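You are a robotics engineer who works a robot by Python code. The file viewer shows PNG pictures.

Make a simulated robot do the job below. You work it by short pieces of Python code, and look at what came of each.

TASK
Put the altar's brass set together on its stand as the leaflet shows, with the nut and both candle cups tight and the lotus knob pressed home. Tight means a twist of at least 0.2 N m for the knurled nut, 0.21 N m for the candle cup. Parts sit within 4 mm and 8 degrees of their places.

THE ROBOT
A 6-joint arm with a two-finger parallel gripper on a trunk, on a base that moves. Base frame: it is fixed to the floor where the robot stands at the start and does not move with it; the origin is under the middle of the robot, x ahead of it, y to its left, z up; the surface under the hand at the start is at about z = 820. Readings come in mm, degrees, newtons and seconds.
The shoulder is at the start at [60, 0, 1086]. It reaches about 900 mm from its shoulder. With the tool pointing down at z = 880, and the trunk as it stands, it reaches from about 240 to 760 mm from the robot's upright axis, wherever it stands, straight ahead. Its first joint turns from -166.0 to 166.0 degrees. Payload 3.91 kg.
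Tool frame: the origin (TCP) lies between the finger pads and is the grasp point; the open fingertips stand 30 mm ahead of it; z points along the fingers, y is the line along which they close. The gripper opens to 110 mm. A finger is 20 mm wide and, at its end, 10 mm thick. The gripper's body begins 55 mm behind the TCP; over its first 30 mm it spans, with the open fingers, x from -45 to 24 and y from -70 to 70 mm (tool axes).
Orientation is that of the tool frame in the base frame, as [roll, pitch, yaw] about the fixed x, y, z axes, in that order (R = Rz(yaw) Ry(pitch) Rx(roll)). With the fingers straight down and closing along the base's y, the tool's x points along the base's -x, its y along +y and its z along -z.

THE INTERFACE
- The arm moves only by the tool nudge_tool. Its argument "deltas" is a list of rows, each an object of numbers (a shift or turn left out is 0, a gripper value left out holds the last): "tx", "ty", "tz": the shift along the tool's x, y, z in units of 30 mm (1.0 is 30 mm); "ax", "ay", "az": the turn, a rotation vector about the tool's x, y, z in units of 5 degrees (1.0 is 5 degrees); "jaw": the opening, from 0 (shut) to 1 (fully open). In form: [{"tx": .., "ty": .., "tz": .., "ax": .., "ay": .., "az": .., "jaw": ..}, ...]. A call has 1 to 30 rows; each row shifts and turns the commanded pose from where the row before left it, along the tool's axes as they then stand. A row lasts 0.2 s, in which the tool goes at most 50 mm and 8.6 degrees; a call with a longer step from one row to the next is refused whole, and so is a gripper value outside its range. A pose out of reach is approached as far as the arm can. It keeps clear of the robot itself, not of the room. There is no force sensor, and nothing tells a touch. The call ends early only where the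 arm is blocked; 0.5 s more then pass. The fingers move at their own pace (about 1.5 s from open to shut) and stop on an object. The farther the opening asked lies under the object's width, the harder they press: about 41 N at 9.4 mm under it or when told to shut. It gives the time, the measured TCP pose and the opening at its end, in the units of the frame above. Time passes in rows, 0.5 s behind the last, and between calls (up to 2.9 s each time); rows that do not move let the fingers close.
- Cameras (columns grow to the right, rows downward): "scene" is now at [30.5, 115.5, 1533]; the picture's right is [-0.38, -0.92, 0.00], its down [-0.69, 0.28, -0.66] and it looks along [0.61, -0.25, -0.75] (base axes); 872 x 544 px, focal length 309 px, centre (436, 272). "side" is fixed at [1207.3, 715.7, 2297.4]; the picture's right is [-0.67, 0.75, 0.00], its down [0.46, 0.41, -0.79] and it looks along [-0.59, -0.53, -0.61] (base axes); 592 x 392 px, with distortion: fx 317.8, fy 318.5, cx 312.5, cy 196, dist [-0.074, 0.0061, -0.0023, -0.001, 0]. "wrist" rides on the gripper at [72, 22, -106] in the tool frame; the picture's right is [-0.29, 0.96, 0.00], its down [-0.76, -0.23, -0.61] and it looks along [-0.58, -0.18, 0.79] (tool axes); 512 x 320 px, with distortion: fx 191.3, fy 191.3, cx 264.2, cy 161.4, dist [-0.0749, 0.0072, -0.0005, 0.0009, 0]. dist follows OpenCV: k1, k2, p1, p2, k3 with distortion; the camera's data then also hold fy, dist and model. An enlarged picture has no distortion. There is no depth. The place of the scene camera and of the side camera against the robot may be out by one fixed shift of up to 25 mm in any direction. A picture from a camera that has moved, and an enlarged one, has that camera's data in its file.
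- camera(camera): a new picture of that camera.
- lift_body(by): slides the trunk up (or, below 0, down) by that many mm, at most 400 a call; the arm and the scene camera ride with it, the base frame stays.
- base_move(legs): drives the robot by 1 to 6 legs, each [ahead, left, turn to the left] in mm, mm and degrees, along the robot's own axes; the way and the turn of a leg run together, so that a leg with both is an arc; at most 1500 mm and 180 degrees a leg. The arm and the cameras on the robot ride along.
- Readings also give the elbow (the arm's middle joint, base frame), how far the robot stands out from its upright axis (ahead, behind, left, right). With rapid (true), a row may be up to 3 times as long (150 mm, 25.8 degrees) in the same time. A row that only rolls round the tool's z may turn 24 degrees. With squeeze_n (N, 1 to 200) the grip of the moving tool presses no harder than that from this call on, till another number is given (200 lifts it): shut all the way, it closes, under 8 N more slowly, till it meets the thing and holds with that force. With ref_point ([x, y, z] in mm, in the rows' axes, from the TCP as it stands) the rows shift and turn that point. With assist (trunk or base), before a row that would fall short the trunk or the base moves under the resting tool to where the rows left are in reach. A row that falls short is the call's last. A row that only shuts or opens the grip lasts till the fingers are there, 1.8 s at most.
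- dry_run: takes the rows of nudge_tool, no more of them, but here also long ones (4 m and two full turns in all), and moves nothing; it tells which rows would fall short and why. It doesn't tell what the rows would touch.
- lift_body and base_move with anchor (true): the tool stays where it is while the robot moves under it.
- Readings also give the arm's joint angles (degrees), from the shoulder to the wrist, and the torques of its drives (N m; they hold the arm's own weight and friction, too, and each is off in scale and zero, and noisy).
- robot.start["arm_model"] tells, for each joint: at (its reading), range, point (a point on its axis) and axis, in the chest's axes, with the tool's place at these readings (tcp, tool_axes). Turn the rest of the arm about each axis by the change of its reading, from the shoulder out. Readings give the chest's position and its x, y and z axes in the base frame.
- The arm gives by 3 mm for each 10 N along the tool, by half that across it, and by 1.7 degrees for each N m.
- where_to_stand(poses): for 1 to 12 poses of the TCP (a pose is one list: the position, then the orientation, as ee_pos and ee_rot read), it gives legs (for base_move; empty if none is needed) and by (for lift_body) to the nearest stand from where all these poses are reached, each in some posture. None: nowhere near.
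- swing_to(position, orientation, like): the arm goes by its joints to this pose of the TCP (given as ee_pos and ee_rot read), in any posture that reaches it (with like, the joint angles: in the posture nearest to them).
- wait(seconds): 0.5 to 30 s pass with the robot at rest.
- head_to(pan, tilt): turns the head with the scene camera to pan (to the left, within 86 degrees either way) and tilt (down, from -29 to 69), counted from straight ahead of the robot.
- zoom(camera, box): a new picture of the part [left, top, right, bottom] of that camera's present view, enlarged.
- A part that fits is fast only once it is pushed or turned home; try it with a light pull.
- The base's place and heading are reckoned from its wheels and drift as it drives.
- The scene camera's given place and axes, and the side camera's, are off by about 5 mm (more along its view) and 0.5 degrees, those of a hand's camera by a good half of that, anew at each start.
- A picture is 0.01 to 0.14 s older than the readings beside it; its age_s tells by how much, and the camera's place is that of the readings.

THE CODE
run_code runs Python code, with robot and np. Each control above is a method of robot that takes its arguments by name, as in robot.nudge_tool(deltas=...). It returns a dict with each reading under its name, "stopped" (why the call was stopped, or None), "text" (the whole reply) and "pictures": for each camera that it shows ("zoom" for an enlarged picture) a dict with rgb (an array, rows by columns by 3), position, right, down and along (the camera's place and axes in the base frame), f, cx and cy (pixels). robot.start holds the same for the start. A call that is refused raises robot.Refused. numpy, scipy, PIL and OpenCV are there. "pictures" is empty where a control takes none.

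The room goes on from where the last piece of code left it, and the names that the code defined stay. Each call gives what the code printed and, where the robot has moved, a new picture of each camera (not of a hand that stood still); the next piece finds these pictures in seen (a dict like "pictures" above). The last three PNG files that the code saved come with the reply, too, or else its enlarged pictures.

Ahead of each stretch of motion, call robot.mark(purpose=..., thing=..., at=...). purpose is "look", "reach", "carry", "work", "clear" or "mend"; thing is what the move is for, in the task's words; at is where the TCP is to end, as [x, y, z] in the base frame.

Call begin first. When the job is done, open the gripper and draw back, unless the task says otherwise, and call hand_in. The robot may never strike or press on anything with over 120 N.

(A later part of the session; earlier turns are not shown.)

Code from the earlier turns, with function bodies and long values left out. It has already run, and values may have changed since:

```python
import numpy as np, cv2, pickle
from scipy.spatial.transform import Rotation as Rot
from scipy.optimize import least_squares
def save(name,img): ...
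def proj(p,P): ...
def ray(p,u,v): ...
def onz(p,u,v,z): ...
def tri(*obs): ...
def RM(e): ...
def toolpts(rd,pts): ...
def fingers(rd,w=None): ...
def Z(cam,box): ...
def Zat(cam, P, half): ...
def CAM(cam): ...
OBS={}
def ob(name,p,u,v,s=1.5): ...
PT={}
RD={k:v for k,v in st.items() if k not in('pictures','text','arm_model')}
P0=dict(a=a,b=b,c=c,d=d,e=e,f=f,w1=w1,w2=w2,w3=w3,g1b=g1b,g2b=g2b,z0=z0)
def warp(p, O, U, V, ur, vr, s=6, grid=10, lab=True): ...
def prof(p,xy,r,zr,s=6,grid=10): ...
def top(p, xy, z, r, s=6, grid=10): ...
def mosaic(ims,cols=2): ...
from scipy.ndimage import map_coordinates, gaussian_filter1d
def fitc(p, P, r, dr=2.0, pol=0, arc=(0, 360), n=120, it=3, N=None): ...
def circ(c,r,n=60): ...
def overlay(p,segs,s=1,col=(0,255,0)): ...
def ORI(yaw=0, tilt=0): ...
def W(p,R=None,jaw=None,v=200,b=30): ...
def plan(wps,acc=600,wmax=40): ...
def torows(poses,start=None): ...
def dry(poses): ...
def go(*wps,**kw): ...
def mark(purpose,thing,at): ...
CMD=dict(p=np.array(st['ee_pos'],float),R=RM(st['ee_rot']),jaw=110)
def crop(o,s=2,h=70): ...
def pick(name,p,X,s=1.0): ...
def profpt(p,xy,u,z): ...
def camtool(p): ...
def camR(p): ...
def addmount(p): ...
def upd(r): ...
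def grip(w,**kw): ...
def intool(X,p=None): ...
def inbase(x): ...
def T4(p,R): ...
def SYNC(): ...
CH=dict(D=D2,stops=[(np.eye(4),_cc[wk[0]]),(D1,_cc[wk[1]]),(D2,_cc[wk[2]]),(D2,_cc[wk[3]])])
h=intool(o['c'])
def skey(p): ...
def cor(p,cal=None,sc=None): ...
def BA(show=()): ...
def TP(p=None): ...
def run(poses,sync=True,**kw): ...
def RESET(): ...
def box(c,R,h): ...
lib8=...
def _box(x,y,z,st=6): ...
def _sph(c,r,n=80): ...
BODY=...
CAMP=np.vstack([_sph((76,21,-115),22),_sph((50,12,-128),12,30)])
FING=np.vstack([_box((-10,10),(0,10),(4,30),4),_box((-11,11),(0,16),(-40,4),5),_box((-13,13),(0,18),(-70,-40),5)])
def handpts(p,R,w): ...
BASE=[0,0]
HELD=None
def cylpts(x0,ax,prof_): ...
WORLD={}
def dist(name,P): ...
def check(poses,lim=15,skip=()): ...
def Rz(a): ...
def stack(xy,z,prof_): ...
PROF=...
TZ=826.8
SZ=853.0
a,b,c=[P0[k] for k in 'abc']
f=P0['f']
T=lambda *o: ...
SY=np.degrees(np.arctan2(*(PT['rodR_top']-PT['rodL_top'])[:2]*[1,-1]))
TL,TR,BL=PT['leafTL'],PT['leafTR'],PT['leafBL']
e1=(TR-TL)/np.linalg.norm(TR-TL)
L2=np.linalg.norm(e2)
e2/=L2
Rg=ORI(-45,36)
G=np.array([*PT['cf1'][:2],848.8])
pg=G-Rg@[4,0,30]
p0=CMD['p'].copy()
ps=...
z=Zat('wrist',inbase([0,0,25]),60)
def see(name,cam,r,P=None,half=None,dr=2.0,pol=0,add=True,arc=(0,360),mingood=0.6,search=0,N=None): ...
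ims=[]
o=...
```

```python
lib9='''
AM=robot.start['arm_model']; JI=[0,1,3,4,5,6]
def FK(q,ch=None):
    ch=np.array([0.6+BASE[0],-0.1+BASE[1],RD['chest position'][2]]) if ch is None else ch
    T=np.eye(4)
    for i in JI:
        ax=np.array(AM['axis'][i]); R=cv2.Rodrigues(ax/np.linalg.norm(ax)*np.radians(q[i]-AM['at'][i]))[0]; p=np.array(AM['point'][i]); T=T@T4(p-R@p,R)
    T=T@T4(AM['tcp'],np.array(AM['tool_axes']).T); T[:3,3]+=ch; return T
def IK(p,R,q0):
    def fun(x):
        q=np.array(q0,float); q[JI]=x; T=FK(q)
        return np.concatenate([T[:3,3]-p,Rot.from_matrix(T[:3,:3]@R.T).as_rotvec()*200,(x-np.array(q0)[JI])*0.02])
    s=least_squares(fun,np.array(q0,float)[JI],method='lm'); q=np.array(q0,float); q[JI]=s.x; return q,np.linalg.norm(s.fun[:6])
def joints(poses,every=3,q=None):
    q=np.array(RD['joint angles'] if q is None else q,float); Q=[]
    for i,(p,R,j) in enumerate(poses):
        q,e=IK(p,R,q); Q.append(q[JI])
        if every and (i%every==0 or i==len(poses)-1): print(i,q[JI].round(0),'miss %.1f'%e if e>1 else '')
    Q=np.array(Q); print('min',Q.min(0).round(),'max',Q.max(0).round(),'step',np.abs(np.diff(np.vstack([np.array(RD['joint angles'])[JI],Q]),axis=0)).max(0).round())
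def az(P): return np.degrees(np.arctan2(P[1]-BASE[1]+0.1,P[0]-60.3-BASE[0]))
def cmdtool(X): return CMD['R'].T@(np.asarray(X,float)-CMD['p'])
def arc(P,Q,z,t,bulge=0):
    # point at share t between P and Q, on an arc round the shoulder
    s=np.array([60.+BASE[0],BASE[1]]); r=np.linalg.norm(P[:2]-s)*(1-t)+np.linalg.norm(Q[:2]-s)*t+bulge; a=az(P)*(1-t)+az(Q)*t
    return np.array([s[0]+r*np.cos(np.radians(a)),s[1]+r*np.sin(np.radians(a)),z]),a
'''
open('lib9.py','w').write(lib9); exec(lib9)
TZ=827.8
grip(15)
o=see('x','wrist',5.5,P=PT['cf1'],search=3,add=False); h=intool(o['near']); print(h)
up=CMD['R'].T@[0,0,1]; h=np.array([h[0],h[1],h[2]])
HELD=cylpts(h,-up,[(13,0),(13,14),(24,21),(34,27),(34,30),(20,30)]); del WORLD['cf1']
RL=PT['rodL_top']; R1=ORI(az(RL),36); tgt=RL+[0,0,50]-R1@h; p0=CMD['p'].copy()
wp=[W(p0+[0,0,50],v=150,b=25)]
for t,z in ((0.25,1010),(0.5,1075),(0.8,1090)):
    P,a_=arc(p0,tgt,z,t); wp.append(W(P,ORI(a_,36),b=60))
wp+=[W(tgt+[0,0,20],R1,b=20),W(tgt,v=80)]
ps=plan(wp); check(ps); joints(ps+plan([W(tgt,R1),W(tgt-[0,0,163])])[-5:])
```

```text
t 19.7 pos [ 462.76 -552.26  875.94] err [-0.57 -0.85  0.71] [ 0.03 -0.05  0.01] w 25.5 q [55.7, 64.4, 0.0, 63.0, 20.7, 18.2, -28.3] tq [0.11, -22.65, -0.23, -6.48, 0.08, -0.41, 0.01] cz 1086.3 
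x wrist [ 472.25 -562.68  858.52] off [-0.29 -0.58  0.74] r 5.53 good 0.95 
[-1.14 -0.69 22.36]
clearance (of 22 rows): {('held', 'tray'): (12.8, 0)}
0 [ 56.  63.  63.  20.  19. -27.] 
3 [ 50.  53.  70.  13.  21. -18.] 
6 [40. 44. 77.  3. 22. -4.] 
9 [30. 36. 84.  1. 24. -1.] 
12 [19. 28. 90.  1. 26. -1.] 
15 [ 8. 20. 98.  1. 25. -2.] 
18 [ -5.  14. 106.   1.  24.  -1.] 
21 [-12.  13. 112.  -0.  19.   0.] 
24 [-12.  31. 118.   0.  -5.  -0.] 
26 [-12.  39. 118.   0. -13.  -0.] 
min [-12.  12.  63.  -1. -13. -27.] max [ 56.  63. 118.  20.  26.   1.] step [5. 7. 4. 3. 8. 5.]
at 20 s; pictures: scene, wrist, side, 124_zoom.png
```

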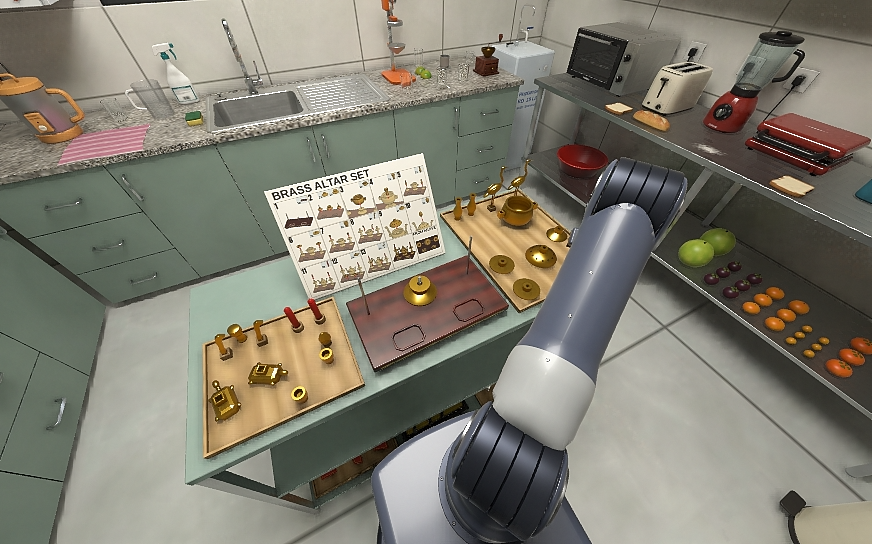

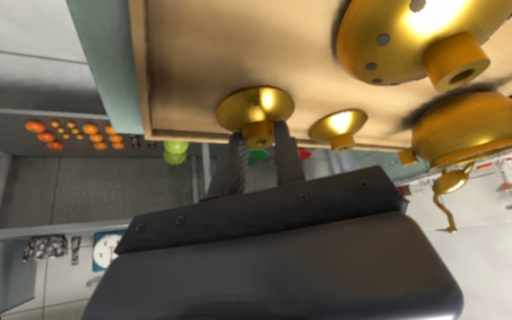

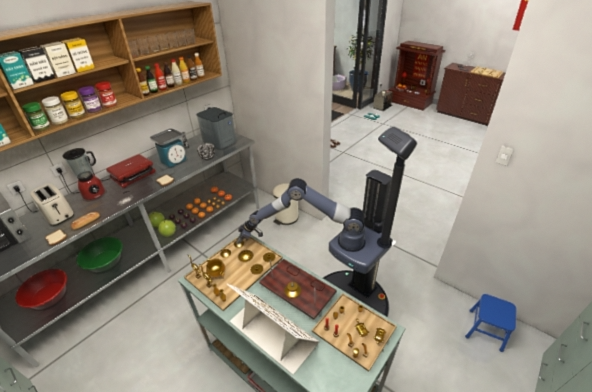

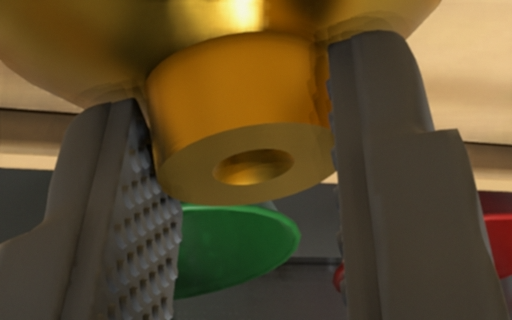

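```python
R1=ORI(az(RL)-32,36); tgt=RL+[0,0,52]-R1@h
wp=[W(p0+[0,0,50],v=150,b=25)]
for t,z,y in ((0.25,1010,-38),(0.5,1075,-31),(0.8,1090,-24)):
    P,a_=arc(p0,tgt,z,t); wp.append(W(P,ORI(y,36),b=60))
wp+=[W(tgt+[0,0,20],R1,b=20),W(tgt,v=80)]
ps=plan(wp); check(ps); joints(ps+[(tgt-[0,0,k],R1,15) for k in range(15,166,15)],4)
mark('carry','candle foot',tgt-[0,0,164]); run(ps)
ims=[]
H=inbase(h); o1=see('held2','wrist',5.5,P=H,search=3); ims.append(crop(o1))
for cam in('scene','side'):
    o=see('held2',cam,5.5,P=H,search=3,mingood=0.7); ims.append(crop(o))
o=see('rodL_top','wrist',2,search=2.5); ims.append(crop(o))
o=see('rodC_top','wrist',3,search=2.5); ims.append(crop(o))
save('m1.png',mosaic(ims,5))
```

```text
clearance (of 22 rows): {('held', 'tray'): (12.8, 0)}
0 [ 56.  63.  63.  20.  19. -27.] 
4 [ 47.  50.  73.   9.  21. -12.] 
8 [32. 39. 82. -6. 24.  9.] 
12 [ 15.  28.  89. -18.  29.  28.] 
16 [ -4.  20.  98. -31.  33.  51.] 
20 [-24.  16. 106. -41.  38.  73.] 
24 [-24.  23. 110. -52.  31.  86.] 
28 [-24.  31. 112. -70.  26. 107.] 
32 [-24.  41. 112. -92.  24. 131.] 
min [-24.  15.  63. -92.  19. -27.] max [ 56.  63. 112.  20.  39. 131.] step [6. 4. 4. 6. 2. 6.]
t 25.1 pos [ 483.67   97.79 1062.75] err [-0.17 -0.84 -2.14] [-0.06  0.1  -0.27] w 25.4 q [-24.1, 17.1, 0.0, 106.9, -43.2, 36.8, 75.3] tq [0.17, -11.11, -0.39, -7.37, -0.58, -0.16, 0.07] cz 1085.3 
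held2 wrist [ 496.58   92.27 1045.25] off [-0.03  0.01 -0.07] r 5.48 good 1.0 
held2 scene [ 498.65   91.5  1047.42] off [ 2.04 -0.76  2.11] r 5.04 good 0.57 BAD
held2 side [ 496.25   92.93 1045.19] off [-0.36  0.66 -0.12] r 5.44 good 0.93 
rodL_top wrist [496.99  95.05 994.47] off [ 0.15  1.86 -1.  ] r 1.76 good 0.45 BAD
rodC_top wrist [510.24 -52.32 917.35] off [ 0.17 -0.1   0.24] r 3.02 good 0.93
at 25 s; pictures: scene, wrist, side, m1.png
```

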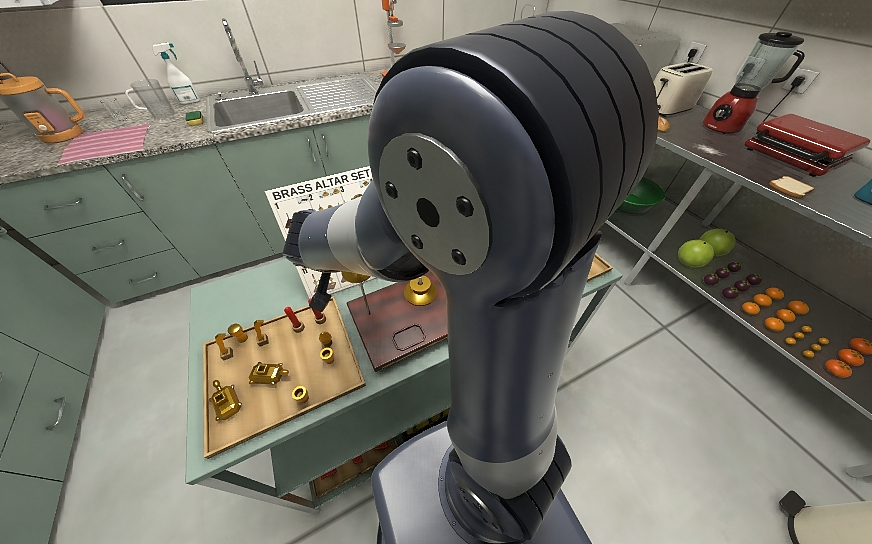

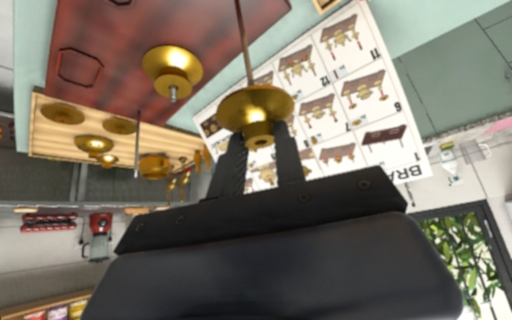

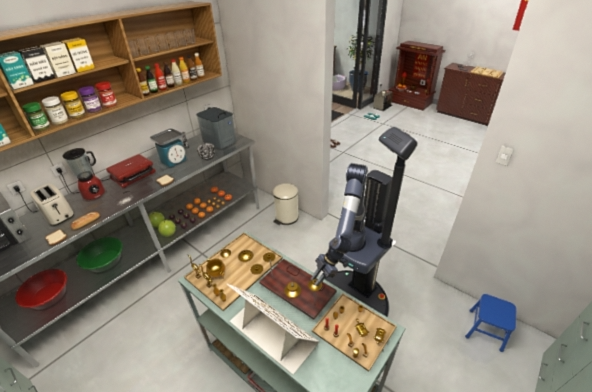

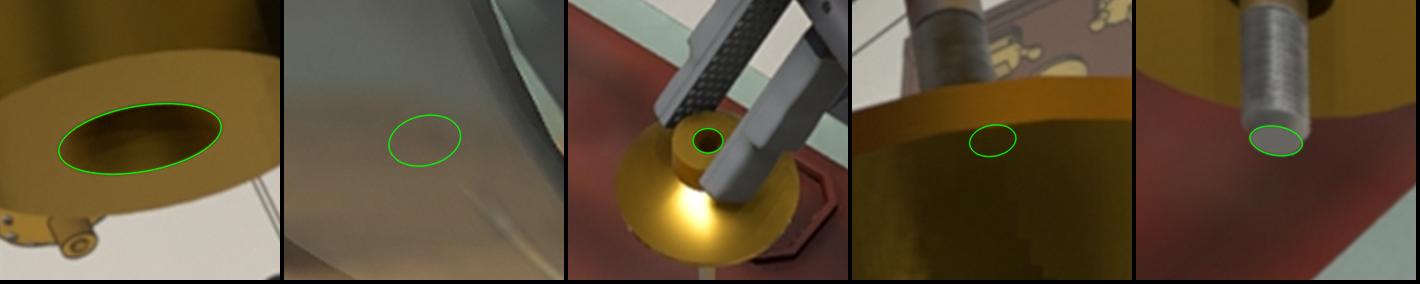

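```python
o=see('rodR_top','wrist',2,search=2.5)
BA(['held2','rodL_top','rodC_top','rodR_top','foot_p']); SYNC()
SZ=PT['foot_p'][2]-40
for k,r in (('L',3),('C',4),('R',3)): WORLD['rod'+k]=[('c',*PT['rod%s_top'%k][:2],r,SZ,PT['rod%s_top'%k][2])]
dl=PT['rodL_top']-PT['held2']; dl[2]=0; print('shift',dl, 'cmd hole',CMD['p']+CMD['R']@h)
p0=CMD['p']+dl; zend=SZ+30-(CMD['R']@h)[2]-1.0; print(p0,zend)
ps=plan([W(p0+[0,0,-12],v=60,b=4),W(p0+[0,0,-30],v=25,b=5),W([p0[0],p0[1],zend+10],v=80,b=5),W([p0[0],p0[1],zend],v=30)])
check(ps); run(ps,sync=False)
o=see('x','wrist',5.5,P=inbase(h),search=3,add=False,mingood=0.3,arc=(90,270)); print(intool(o['near']),h)
z=Zat('wrist',inbase([0,0,25]),60); z2=Zat('side',inbase([0,0,0]),35); save('m1.png',mosaic([z['rgb'],z2['rgb']]))
```

```text
rodR_top wrist [ 523.23 -196.67  993.36] off [ 0.38  0.82 -2.13] r 1.37 good 0.64 
rodR_top [ 522.94 -197.76  995.36] sd [0.63 0.68 0.81] 
rodC_top [509.68 -52.55 918.22] sd [0.65 0.66 0.88] 
rodL_top [496.87  92.44 995.39] sd [0.73 0.74 0.82] 
foot_p [510.   -52.05 893.83] sd [0.66 0.68 1.  ] 
held2 [ 496.64   92.63 1045.88] sd [0.84 0.77 0.83] 
stop [-0.61  0.93  0.59 -0.15  0.01  0.02]
shift [ 0.23 -0.19  0.  ] cmd hole [ 496.65   93.28 1046.63]
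[ 483.89   98.56 1064.05] 900.2427833355814
clearance (of 15 rows): {('finger', 'rodL'): (8.4, 14), ('held', 'rodL'): (9.4, 14), ('body', 'rodL'): (7.3, 14), ('held', 'stand'): (-0.2, 14)}
t 28.6 pos [484.66  98.79 902.22] err [0.77 0.23 1.98] [ 0.05  0.07 -0.28] w 25.4 q [-24.0, 40.9, 0.0, 112.1, -91.0, 24.2, 129.4] tq [0.14, -13.93, -0.33, -4.15, -0.44, 0.88, 0.07] cz 1085.3 
x wrist [497.69  93.25 884.98] off [ 0.08 -0.03  0.2 ] r 5.51 good 1.0 
[-1.33 -0.69 22.25] [-1.14 -0.69 22.36]
at 29 s; pictures: scene, wrist, side, m1.png
```

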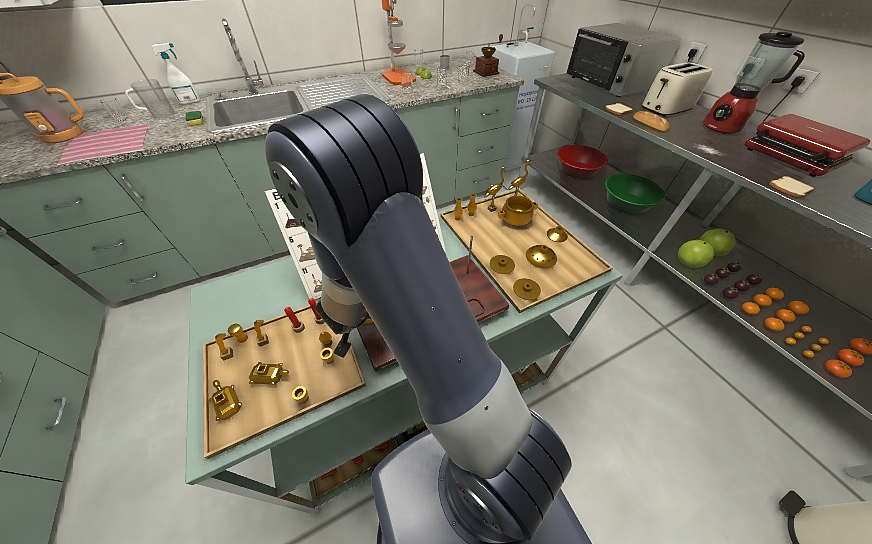

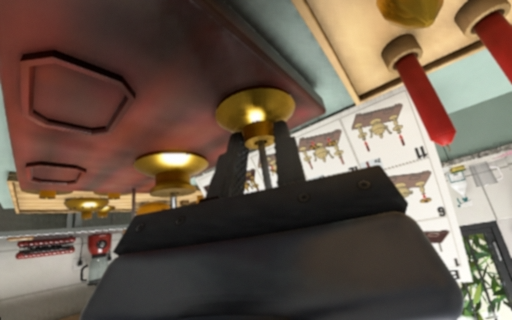

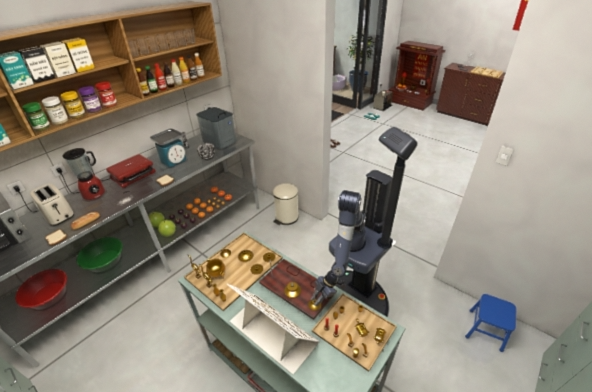

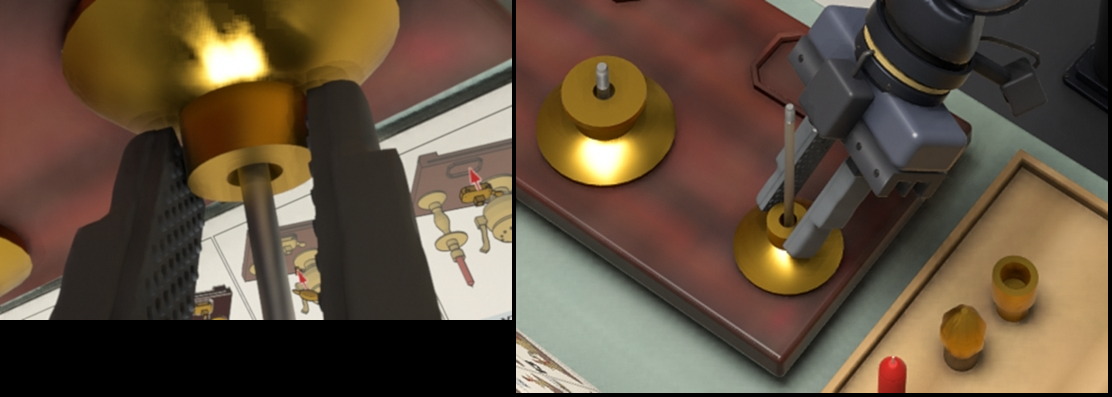

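```python
OBS['rodR_top'].pop()
_see=see
def see(name,cam,r,add=True,rtol=0.3,**kw):
    o=_see(name,cam,r,add=False,**kw); o['ok']=o['good']>=kw.get('mingood',0.6) and abs(o['r']-r)<rtol+0.01*r
    if add and o['ok']: ob(name,o['p'],*o['uv'],0.5)
    elif add: print('   not used')
    return o
BA(['rodL_top','rodC_top','rodR_top','foot_p','cf2']); SYNC(); SZ=PT['foot_p'][2]-40
HELD=None; WORLD['cfL']=stack(PT['rodL_top'],SZ,PROF['cf'])
p0=CMD['p'].copy(); back=-CMD['R'][:,2]; pb=p0+back*50
mark('clear','candle foot',pb); grip(44); go(W(pb,v=120))
Rg=ORI(-42,36); pg=PT['cf2']-Rg@[-1.1,0,22.4]
wp=[W(pb+back*30+[0,0,60],b=40)]
for t,z,y in ((0.3,1050,-24),(0.6,1040,-33)):
    P,a_=arc(pb,pg,z,t,-30); wp.append(W(P,ORI(y,36),b=60))
wp+=[W(pg+[-30,30,80],Rg,46,b=40),W(pg+[0,0,25],v=150,b=15),W(pg,v=60)]
ps=plan(wp); check(ps); joints(ps,4)
```

```text
rodR_top [ 522.75 -197.45  995.66] sd [0.64 0.68 0.79] 
rodC_top [510.01 -52.21 917.27] sd [0.65 0.65 0.88] 
rodL_top [496.74  93.13 995.65] sd [0.73 0.74 0.81] 
cf2 [ 577.84 -558.    857.97] sd [0.78 0.91 0.89] 
foot_p [509.95 -51.58 893.62] sd [0.66 0.68 0.99] 
t 29.2 pos [485.97  96.65 899.41] err [ 1.95 -1.86 -0.96] [0.07 0.05 0.19] w 44.1 q [-23.8, 41.0, 0.0, 112.2, -92.1, 24.0, 129.9] tq [0.2, -14.04, -0.31, -3.67, -0.31, 0.5, 0.06] cz 1085.3 
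t 30.2 pos [456.48 107.47 939.57] err [ 0.07 -1.1  -1.25] [-0.05  0.07  0.25] w 44.1 q [-27.5, 32.4, 0.0, 116.2, -79.4, 26.1, 119.5] tq [0.31, -11.83, -0.15, -4.2, -0.26, 0.43, 0.01] cz 1085.3 
clearance (of 25 rows): {('finger', 'rodL'): (8.6, 4), ('finger', 'cf2'): (8.5, 24)}
0 [-28.  30. 116. -75.  27. 115.] 
4 [-15.  19. 110. -47.  29.  75.] 
8 [  6.  26.  98. -30.  25.  45.] 
12 [ 23.  37.  84. -15.  25.  23.] 
16 [38. 47. 73.  0. 23. -0.] 
20 [ 48.  63.  53.   8.  28. -12.] 
24 [ 48.  73.  43.   8.  28. -12.] 
min [-29.  18.  43. -75.  23. -12.] max [ 48.  73. 116.   8.  33. 115.] step [ 6.  6.  6. 11.  3. 12.]
at 30 s; pictures: scene, wrist, side
```

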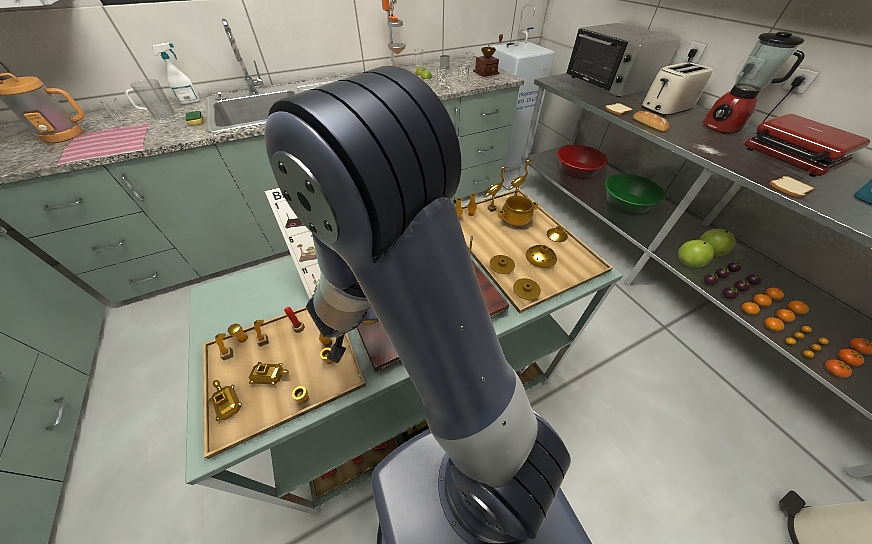

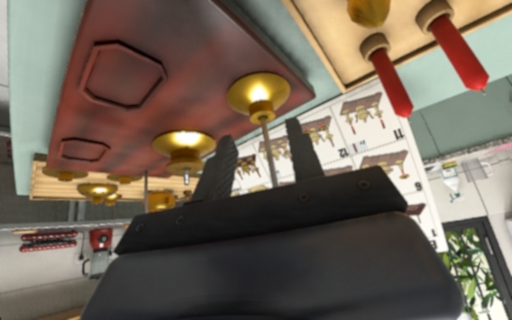

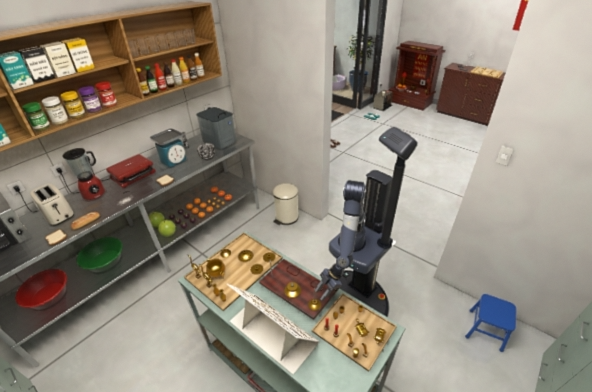

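```python
PT['cfL']=np.array([*PT['rodL_top'][:2],SZ+30]); o=see('cfL','wrist',5.5,search=3); o=see('cfL','side',13,search=3,mingood=0.4,add=False)
P0['knob_w']=Zat('wrist',PT['knob']-[0,0,15],50); P0['cand_w']=Zat('wrist',PT['cand1']-[0,0,45],70)
wp[0]=W(pb+back*45+[-12,0,45],b=30)
P,a_=arc(pb,pg,1040,0.3,-50); wp[1]=W(P,ORI(-24,36),b=60)
ps=plan(wp); check(ps); mark('reach','candle foot',pg); run(ps)
o=see('cf2','wrist',5.5,search=3); print(intool(o['near']))
z=Zat('wrist',inbase([0,0,25]),60)
save('m1.png',mosaic([z['rgb'],P0['knob_w']['rgb'],P0['cand_w']['rgb']],3))
```

```text
cfL wrist [496.7   93.31 883.43] off [-0.04  0.18 -0.2 ] r 5.49 good 0.89 
cfL side [498.07  92.48 883.23] off [ 1.33 -0.65 -0.39] r 12.99 good 0.88 
clearance (of 25 rows): {('finger', 'rodL'): (13.7, 4), ('finger', 'cf2'): (8.5, 24)}
t 36.4 pos [ 566.95 -549.33  874.85] err [-0.45 -0.73 -0.6 ] [ 0.29  0.18 -0.06] w 45.2 q [48.3, 73.2, 0.0, 43.2, 8.0, 28.1, -12.0] tq [-0.43, -24.55, -0.27, -7.56, 0.05, -0.47, 0.1] cz 1085.2 
cf2 wrist [ 576.91 -558.12  856.89] off [-0.93 -0.11 -1.08] r 5.46 good 0.91 
[-0.32  0.12 22.34]
at 36 s; pictures: scene, wrist, side, m1.png
```

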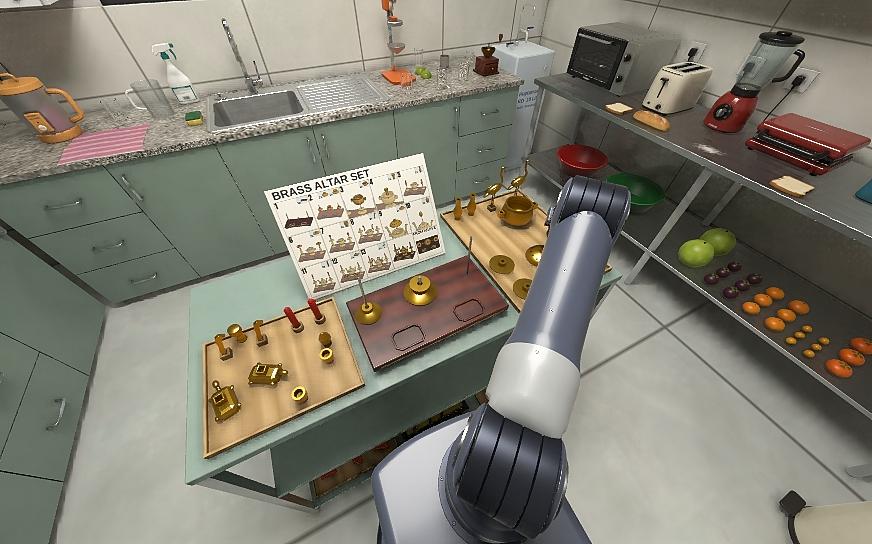

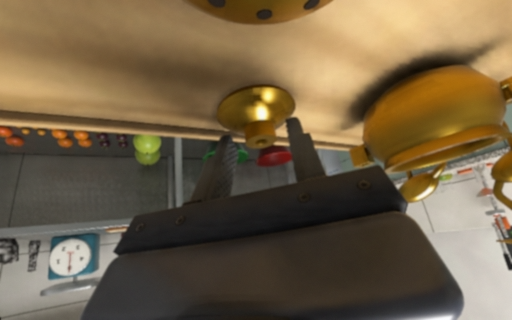

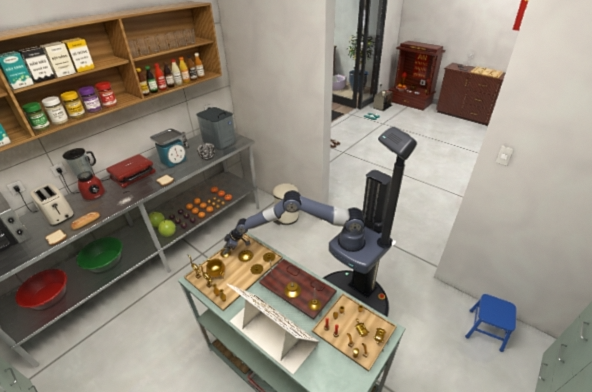

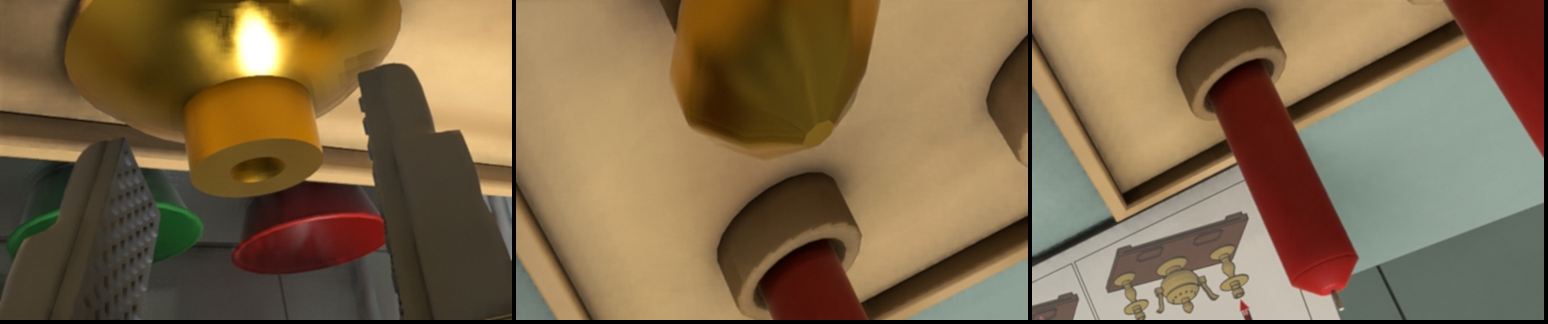

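```python
P0['bowl_w']=Zat('wrist',PT['bowl']-[0,0,30],85)
grip(15)
o=see('x','wrist',5.5,P=PT['cf2'],search=3,add=False); h=intool(o['near']); print(h)
up=CMD['R'].T@[0,0,1]; HELD=cylpts(h,-up,[(13,0),(13,14),(24,21),(34,27),(34,30),(20,30)]); del WORLD['cf2']
RR=PT['rodR_top']; R1=ORI(-54,36); tgt=RR+[0,0,50]-R1@h; p0=CMD['p'].copy()
P,a_=arc(p0,tgt,1060,0.55)
ps=plan([W(p0+[0,0,60],v=150,b=30),W(P,ORI(-50,36),b=60),W(tgt+[0,0,25],R1,b=20),W(tgt,v=80)])
full=ps+[(tgt-[0,0,k],R1,15) for k in range(15,163,15)]
check(full); joints(full,6)
mark('carry','candle foot',tgt-[0,0,162]); run(ps)
ims=[]
H=inbase(h); o=see('held3','wrist',5.5,P=H,search=3); ims.append(crop(o))
for cam in('scene','side'):
    o=see('held3',cam,5.5,P=H,search=3,mingood=0.7); ims.append(crop(o))
for n,r in (('pan1',5.5),('pan2',5.5),('lid',5.4)):
    o=see(n,'wrist',r,search=3); ims.append(crop(o))
save('m1.png',mosaic(ims,6))
BA(['held3','rodR_top']); SYNC()
```

```text
t 37.2 pos [ 567.02 -549.79  874.95] err [-0.34 -1.16 -0.31] [ 0.33  0.2  -0.04] w 25.0 q [48.3, 73.3, 0.0, 43.0, 8.0, 28.3, -12.0] tq [0.14, -24.84, -0.25, -7.08, -0.05, -0.48, 0.04] cz 1085.2 
x wrist [ 576.15 -558.76  857.02] off [-1.69 -0.76 -0.95] r 5.45 good 0.9 
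[ 0.04 -0.58 22.02]
clearance (of 25 rows): {('held', 'tray'): (11.6, 0), ('finger', 'rodR'): (8.9, 17), ('held', 'rodR'): (9.6, 17), ('body', 'rodR'): (6.3, 24), ('held', 'stand'): (12.6, 24)}
0 [ 48.  72.  43.   8.  29. -12.] 
6 [ 37.  46.  70. -13.  29.  20.] 
12 [ 14.  23.  94. -36.  39.  63.] 
18 [ 13.  31. 100. -51.  30.  81.] 
24 [ 13.  43. 102. -75.  23. 109.] 
min [ 13.  23.  43. -75.  23. -12.] max [ 48.  72. 102.   8.  39. 109.] step [4. 5. 7. 5. 2. 8.]
t 41.2 pos [ 516.18 -188.62 1064.71] err [ 0.55 -1.96  1.21] [-0.09  0.14  0.08] w 25.0 q [13.5, 24.5, 0.0, 96.6, -39.5, 36.9, 68.0] tq [0.26, -13.46, -0.21, -7.34, -0.65, -0.3, 0.1] cz 1084.6 
held3 wrist [ 523.35 -199.38 1046.86] off [ 0.08  0.04 -0.01] r 5.48 good 0.82 
held3 scene [ 522.3  -200.81 1046.76] off [-0.97 -1.39 -0.11] r 5.26 good 0.48 BAD
   not used
held3 side [ 521.03 -199.95 1048.51] off [-2.24 -0.52  1.64] r 4.5 good 0.53 BAD
   not used
pan1 wrist [ 532.1  -320.84  848.3 ] off [ 0.81 -0.18  0.38] r 5.49 good 1.0 
pan2 wrist [ 423.27 -335.87  848.23] off [ 0.39 -0.37  0.32] r 5.49 good 0.83 
lid wrist [ 512.45 -447.17  874.75] off [ 0.9  -0.44  0.9 ] r 5.21 good 0.91 
rodR_top [ 522.95 -197.48  995.37] sd [0.58 0.66 0.74] 
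stop [-0.25 -0.38 -0.58  0.06  0.03 -0.05]
at 41 s; pictures: scene, wrist, side, m1.png
```

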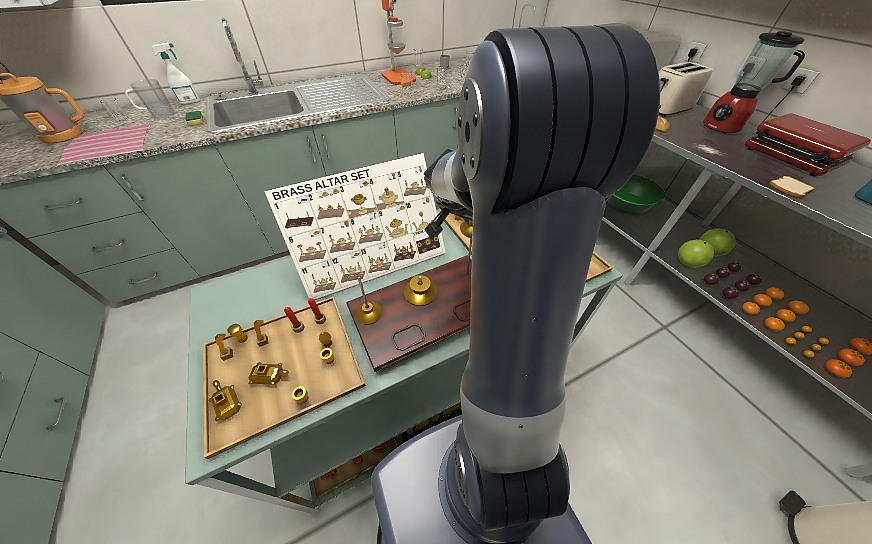

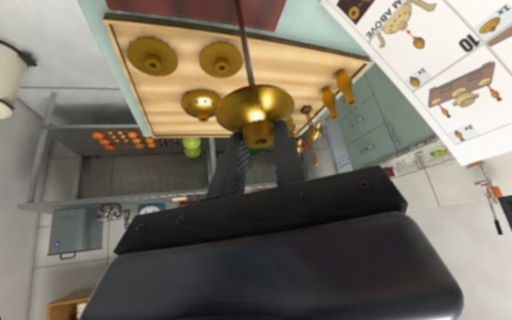

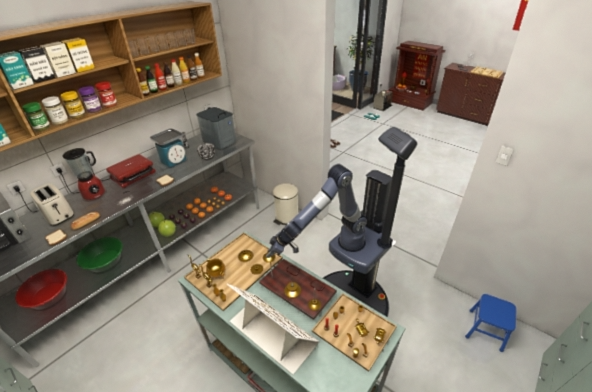

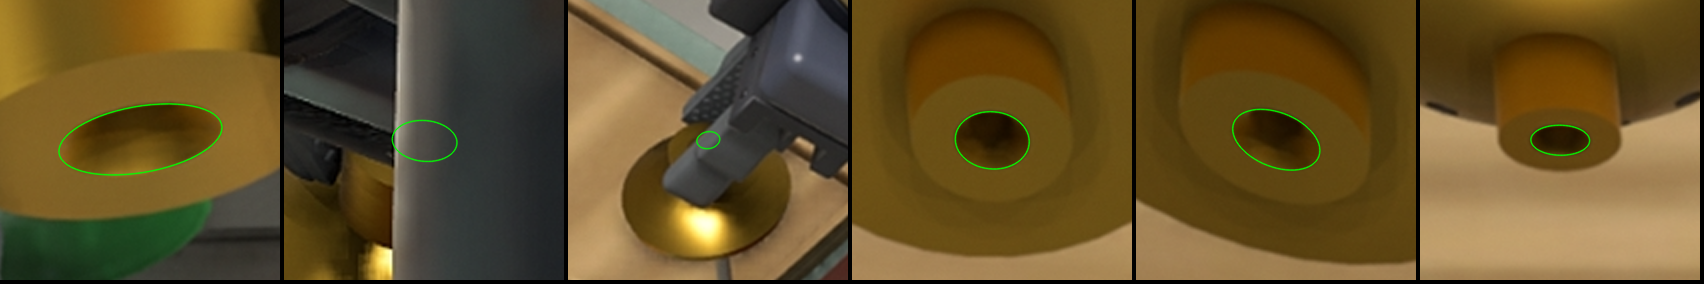

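```python
H=inbase(h); Hc=CMD['p']+CMD['R']@h; print(H,Hc,PT['rodR_top'])
o=see('x','side',34,P=H-[0,0,27],add=False,arc=(-60,140),dr=3)
def lower(h,target,zend,dz_slow=(12,30),vmid=80,vend=30,w=0.6,run_=True,H=None):
    # h: point of the part in the tool; bring it over target (xy) and down to height zend
    H=inbase(h) if H is None else H; Hc=CMD['p']+CMD['R']@h
    dl=np.array([*(np.array(target[:2])-(w*H+(1-w)*Hc)[:2]),0]); p0=CMD['p']+dl; ze=zend-(CMD['R']@h)[2]; print('shift',dl,'down',p0[2]-ze)
    wp=[W(p0-[0,0,dz_slow[0]],v=60,b=3)]
    if p0[2]-dz_slow[1]>ze+14: wp+=[W(p0-[0,0,dz_slow[1]],v=25,b=4),W([p0[0],p0[1],ze+8],v=vmid,b=4)]
    ps=plan(wp+[W([p0[0],p0[1],ze],v=min(vend,25) if len(wp)==1 else vend)]); check(ps,8)
    if run_: run(ps,sync=False)
    return ps
SZ=PT['foot_p'][2]-40
ps=lower(h,PT['rodR_top'],SZ+30-1.0)
o=see('x','wrist',5.5,P=inbase(h),search=3,add=False,mingood=0.3,arc=(90,270)); print(intool(o['near']),h)
z=Zat('wrist',inbase([0,0,25]),60); z2=Zat('side',inbase([0,0,0]),35); save('m1.png',mosaic([z['rgb'],z2['rgb']]))
```

```text
[ 522.88 -199.79 1046.13] [ 522.9  -197.6  1045.79] [ 522.95 -197.48  995.37]
x side [ 525.12 -200.16 1018.18] off [ 2.24 -0.37 -0.95] r 33.05 good 0.6 
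shift [0.06 1.44 0.  ] down 163.48436555838407
clearance (of 15 rows): {('finger', 'rodR'): (8.0, 14), ('body', 'rodR'): (7.1, 12), ('held', 'stand'): (-0.7, 14)}
t 44.5 pos [ 516.17 -186.96  901.37] err [ 0.33 -1.57  1.22] [-0.21 -0.17  0.05] w 23.6 q [13.0, 44.9, 0.0, 101.8, -80.0, 23.2, 114.2] tq [-0.28, -13.87, -0.39, -3.31, -0.2, 0.33, 0.01] cz 1084.8 
x wrist [ 523.38 -197.52  883.04] off [ 0.03  0.28 -0.55] r 5.63 good 0.84 
[ 0.54 -0.39 22.34] [ 0.04 -0.58 22.02]
at 45 s; pictures: scene, wrist, side, m1.png
```

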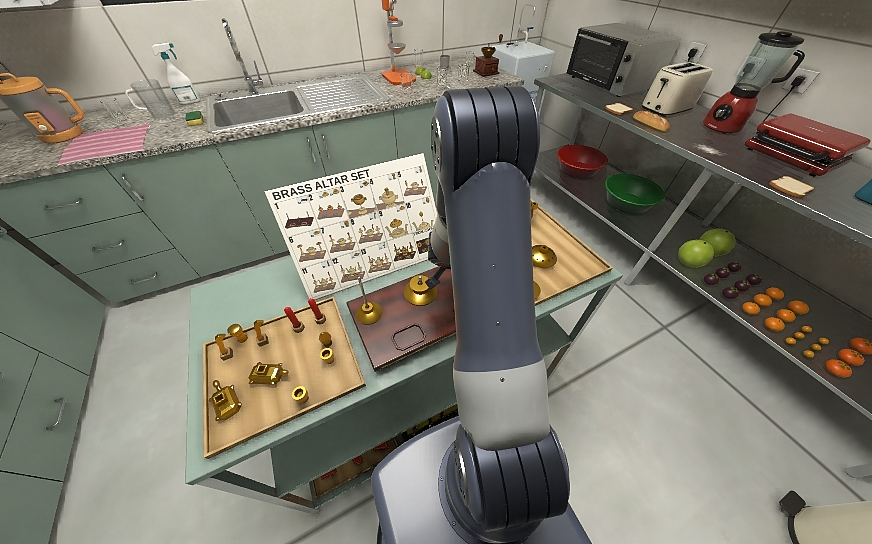

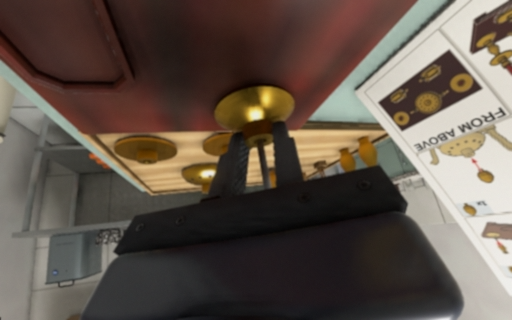

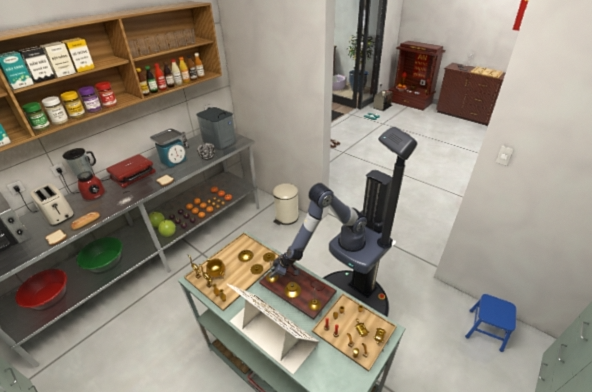

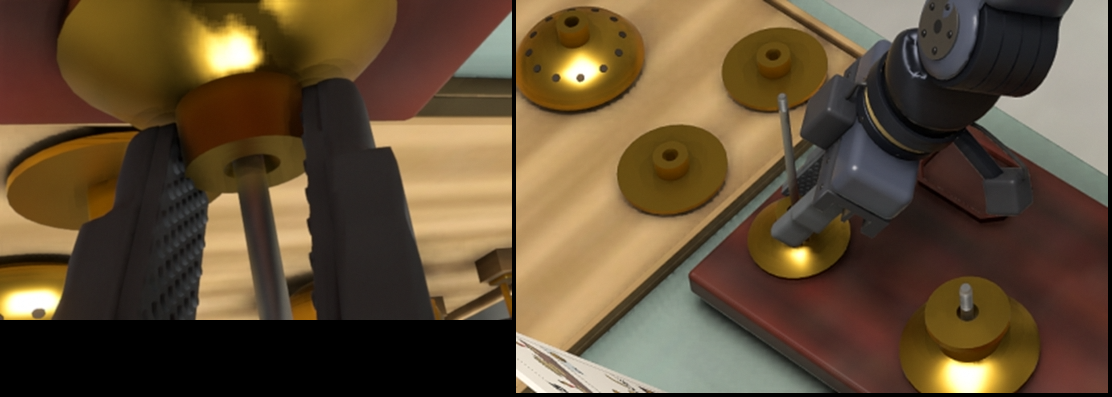

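```python
HELD=None; WORLD['cfR']=stack(PT['rodR_top'],SZ,PROF['cf'])
p0=CMD['p'].copy(); back=-CMD['R'][:,2]; pb=p0+back*50
mark('clear','candle foot',pb); grip(44); go(W(pb,v=120))
PT['cfR']=np.array([*PT['rodR_top'][:2],SZ+30]); o=see('cfR','wrist',5.5,search=3); o=see('cfR','side',13,search=3,mingood=0.4,add=False)
for k in('bowl_sc','bowl_si'):
    for r in(46,40):
        o=fitc(P0[k],PT['bowl'],r,3.5); print(k,o)
        if r==40 and o['good']>0.5: ob('bowl',P0[k],*o['uv'],0.7)
BA(['bowl'])
B=PT['bowl']
save('m1.png',mosaic([prof(P0['bowl_w'],B,85,(815,915),5),top(P0['bowl_sc'],B,B[2]-13,90,4),top(P0['bowl_si'],B,B[2]-13,90,4)],2))
```

```text
t 45.3 pos [ 517.33 -186.5   899.61] err [ 1.5  -1.12 -0.53] [-0.06  0.26  0.01] w 43.9 q [13.0, 45.1, 0.0, 101.6, -78.9, 23.2, 113.1] tq [-0.35, -16.65, 0.0, -4.76, -0.22, 0.51, 0.01] cz 1084.6 
t 46.5 pos [ 501.27 -160.96  940.55] err [ 2.7   0.65 -0.05] [-0.03  0.29  0.09] w 43.9 q [9.8, 37.3, 0.0, 105.7, -69.7, 26.0, 105.7] tq [-0.37, -15.05, -0.22, -4.77, -0.24, 0.36, 0.02] cz 1084.7 
cfR wrist [ 525.13 -196.8   883.94] off [2.18 0.67 0.63] r 5.5 good 0.88 
cfR side [ 523.78 -197.65  883.01] off [ 0.83 -0.17 -0.3 ] r 12.94 good 0.58 
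bowl_sc {'c': array([ 702.23, -477.62,  894.32]), 'r': 46.05, 'good': 0.88, 'uv': array([387.99, 162.42])}
bowl_sc {'c': array([ 702.2 , -477.54,  894.32]), 'r': 39.97, 'good': 0.78, 'uv': array([387.84, 162.51])}
bowl_si {'c': array([ 700.47, -477.33,  894.32]), 'r': 46.02, 'good': 0.91, 'uv': array([251.84, 202.2 ])}
bowl_si {'c': array([ 700.43, -477.42,  894.32]), 'r': 39.93, 'good': 0.84, 'uv': array([251.82, 202.09])}
bowl [ 700.87 -476.39  895.53] sd [0.82 0.94 0.89]
at 47 s; pictures: scene, wrist, side, m1.png
```

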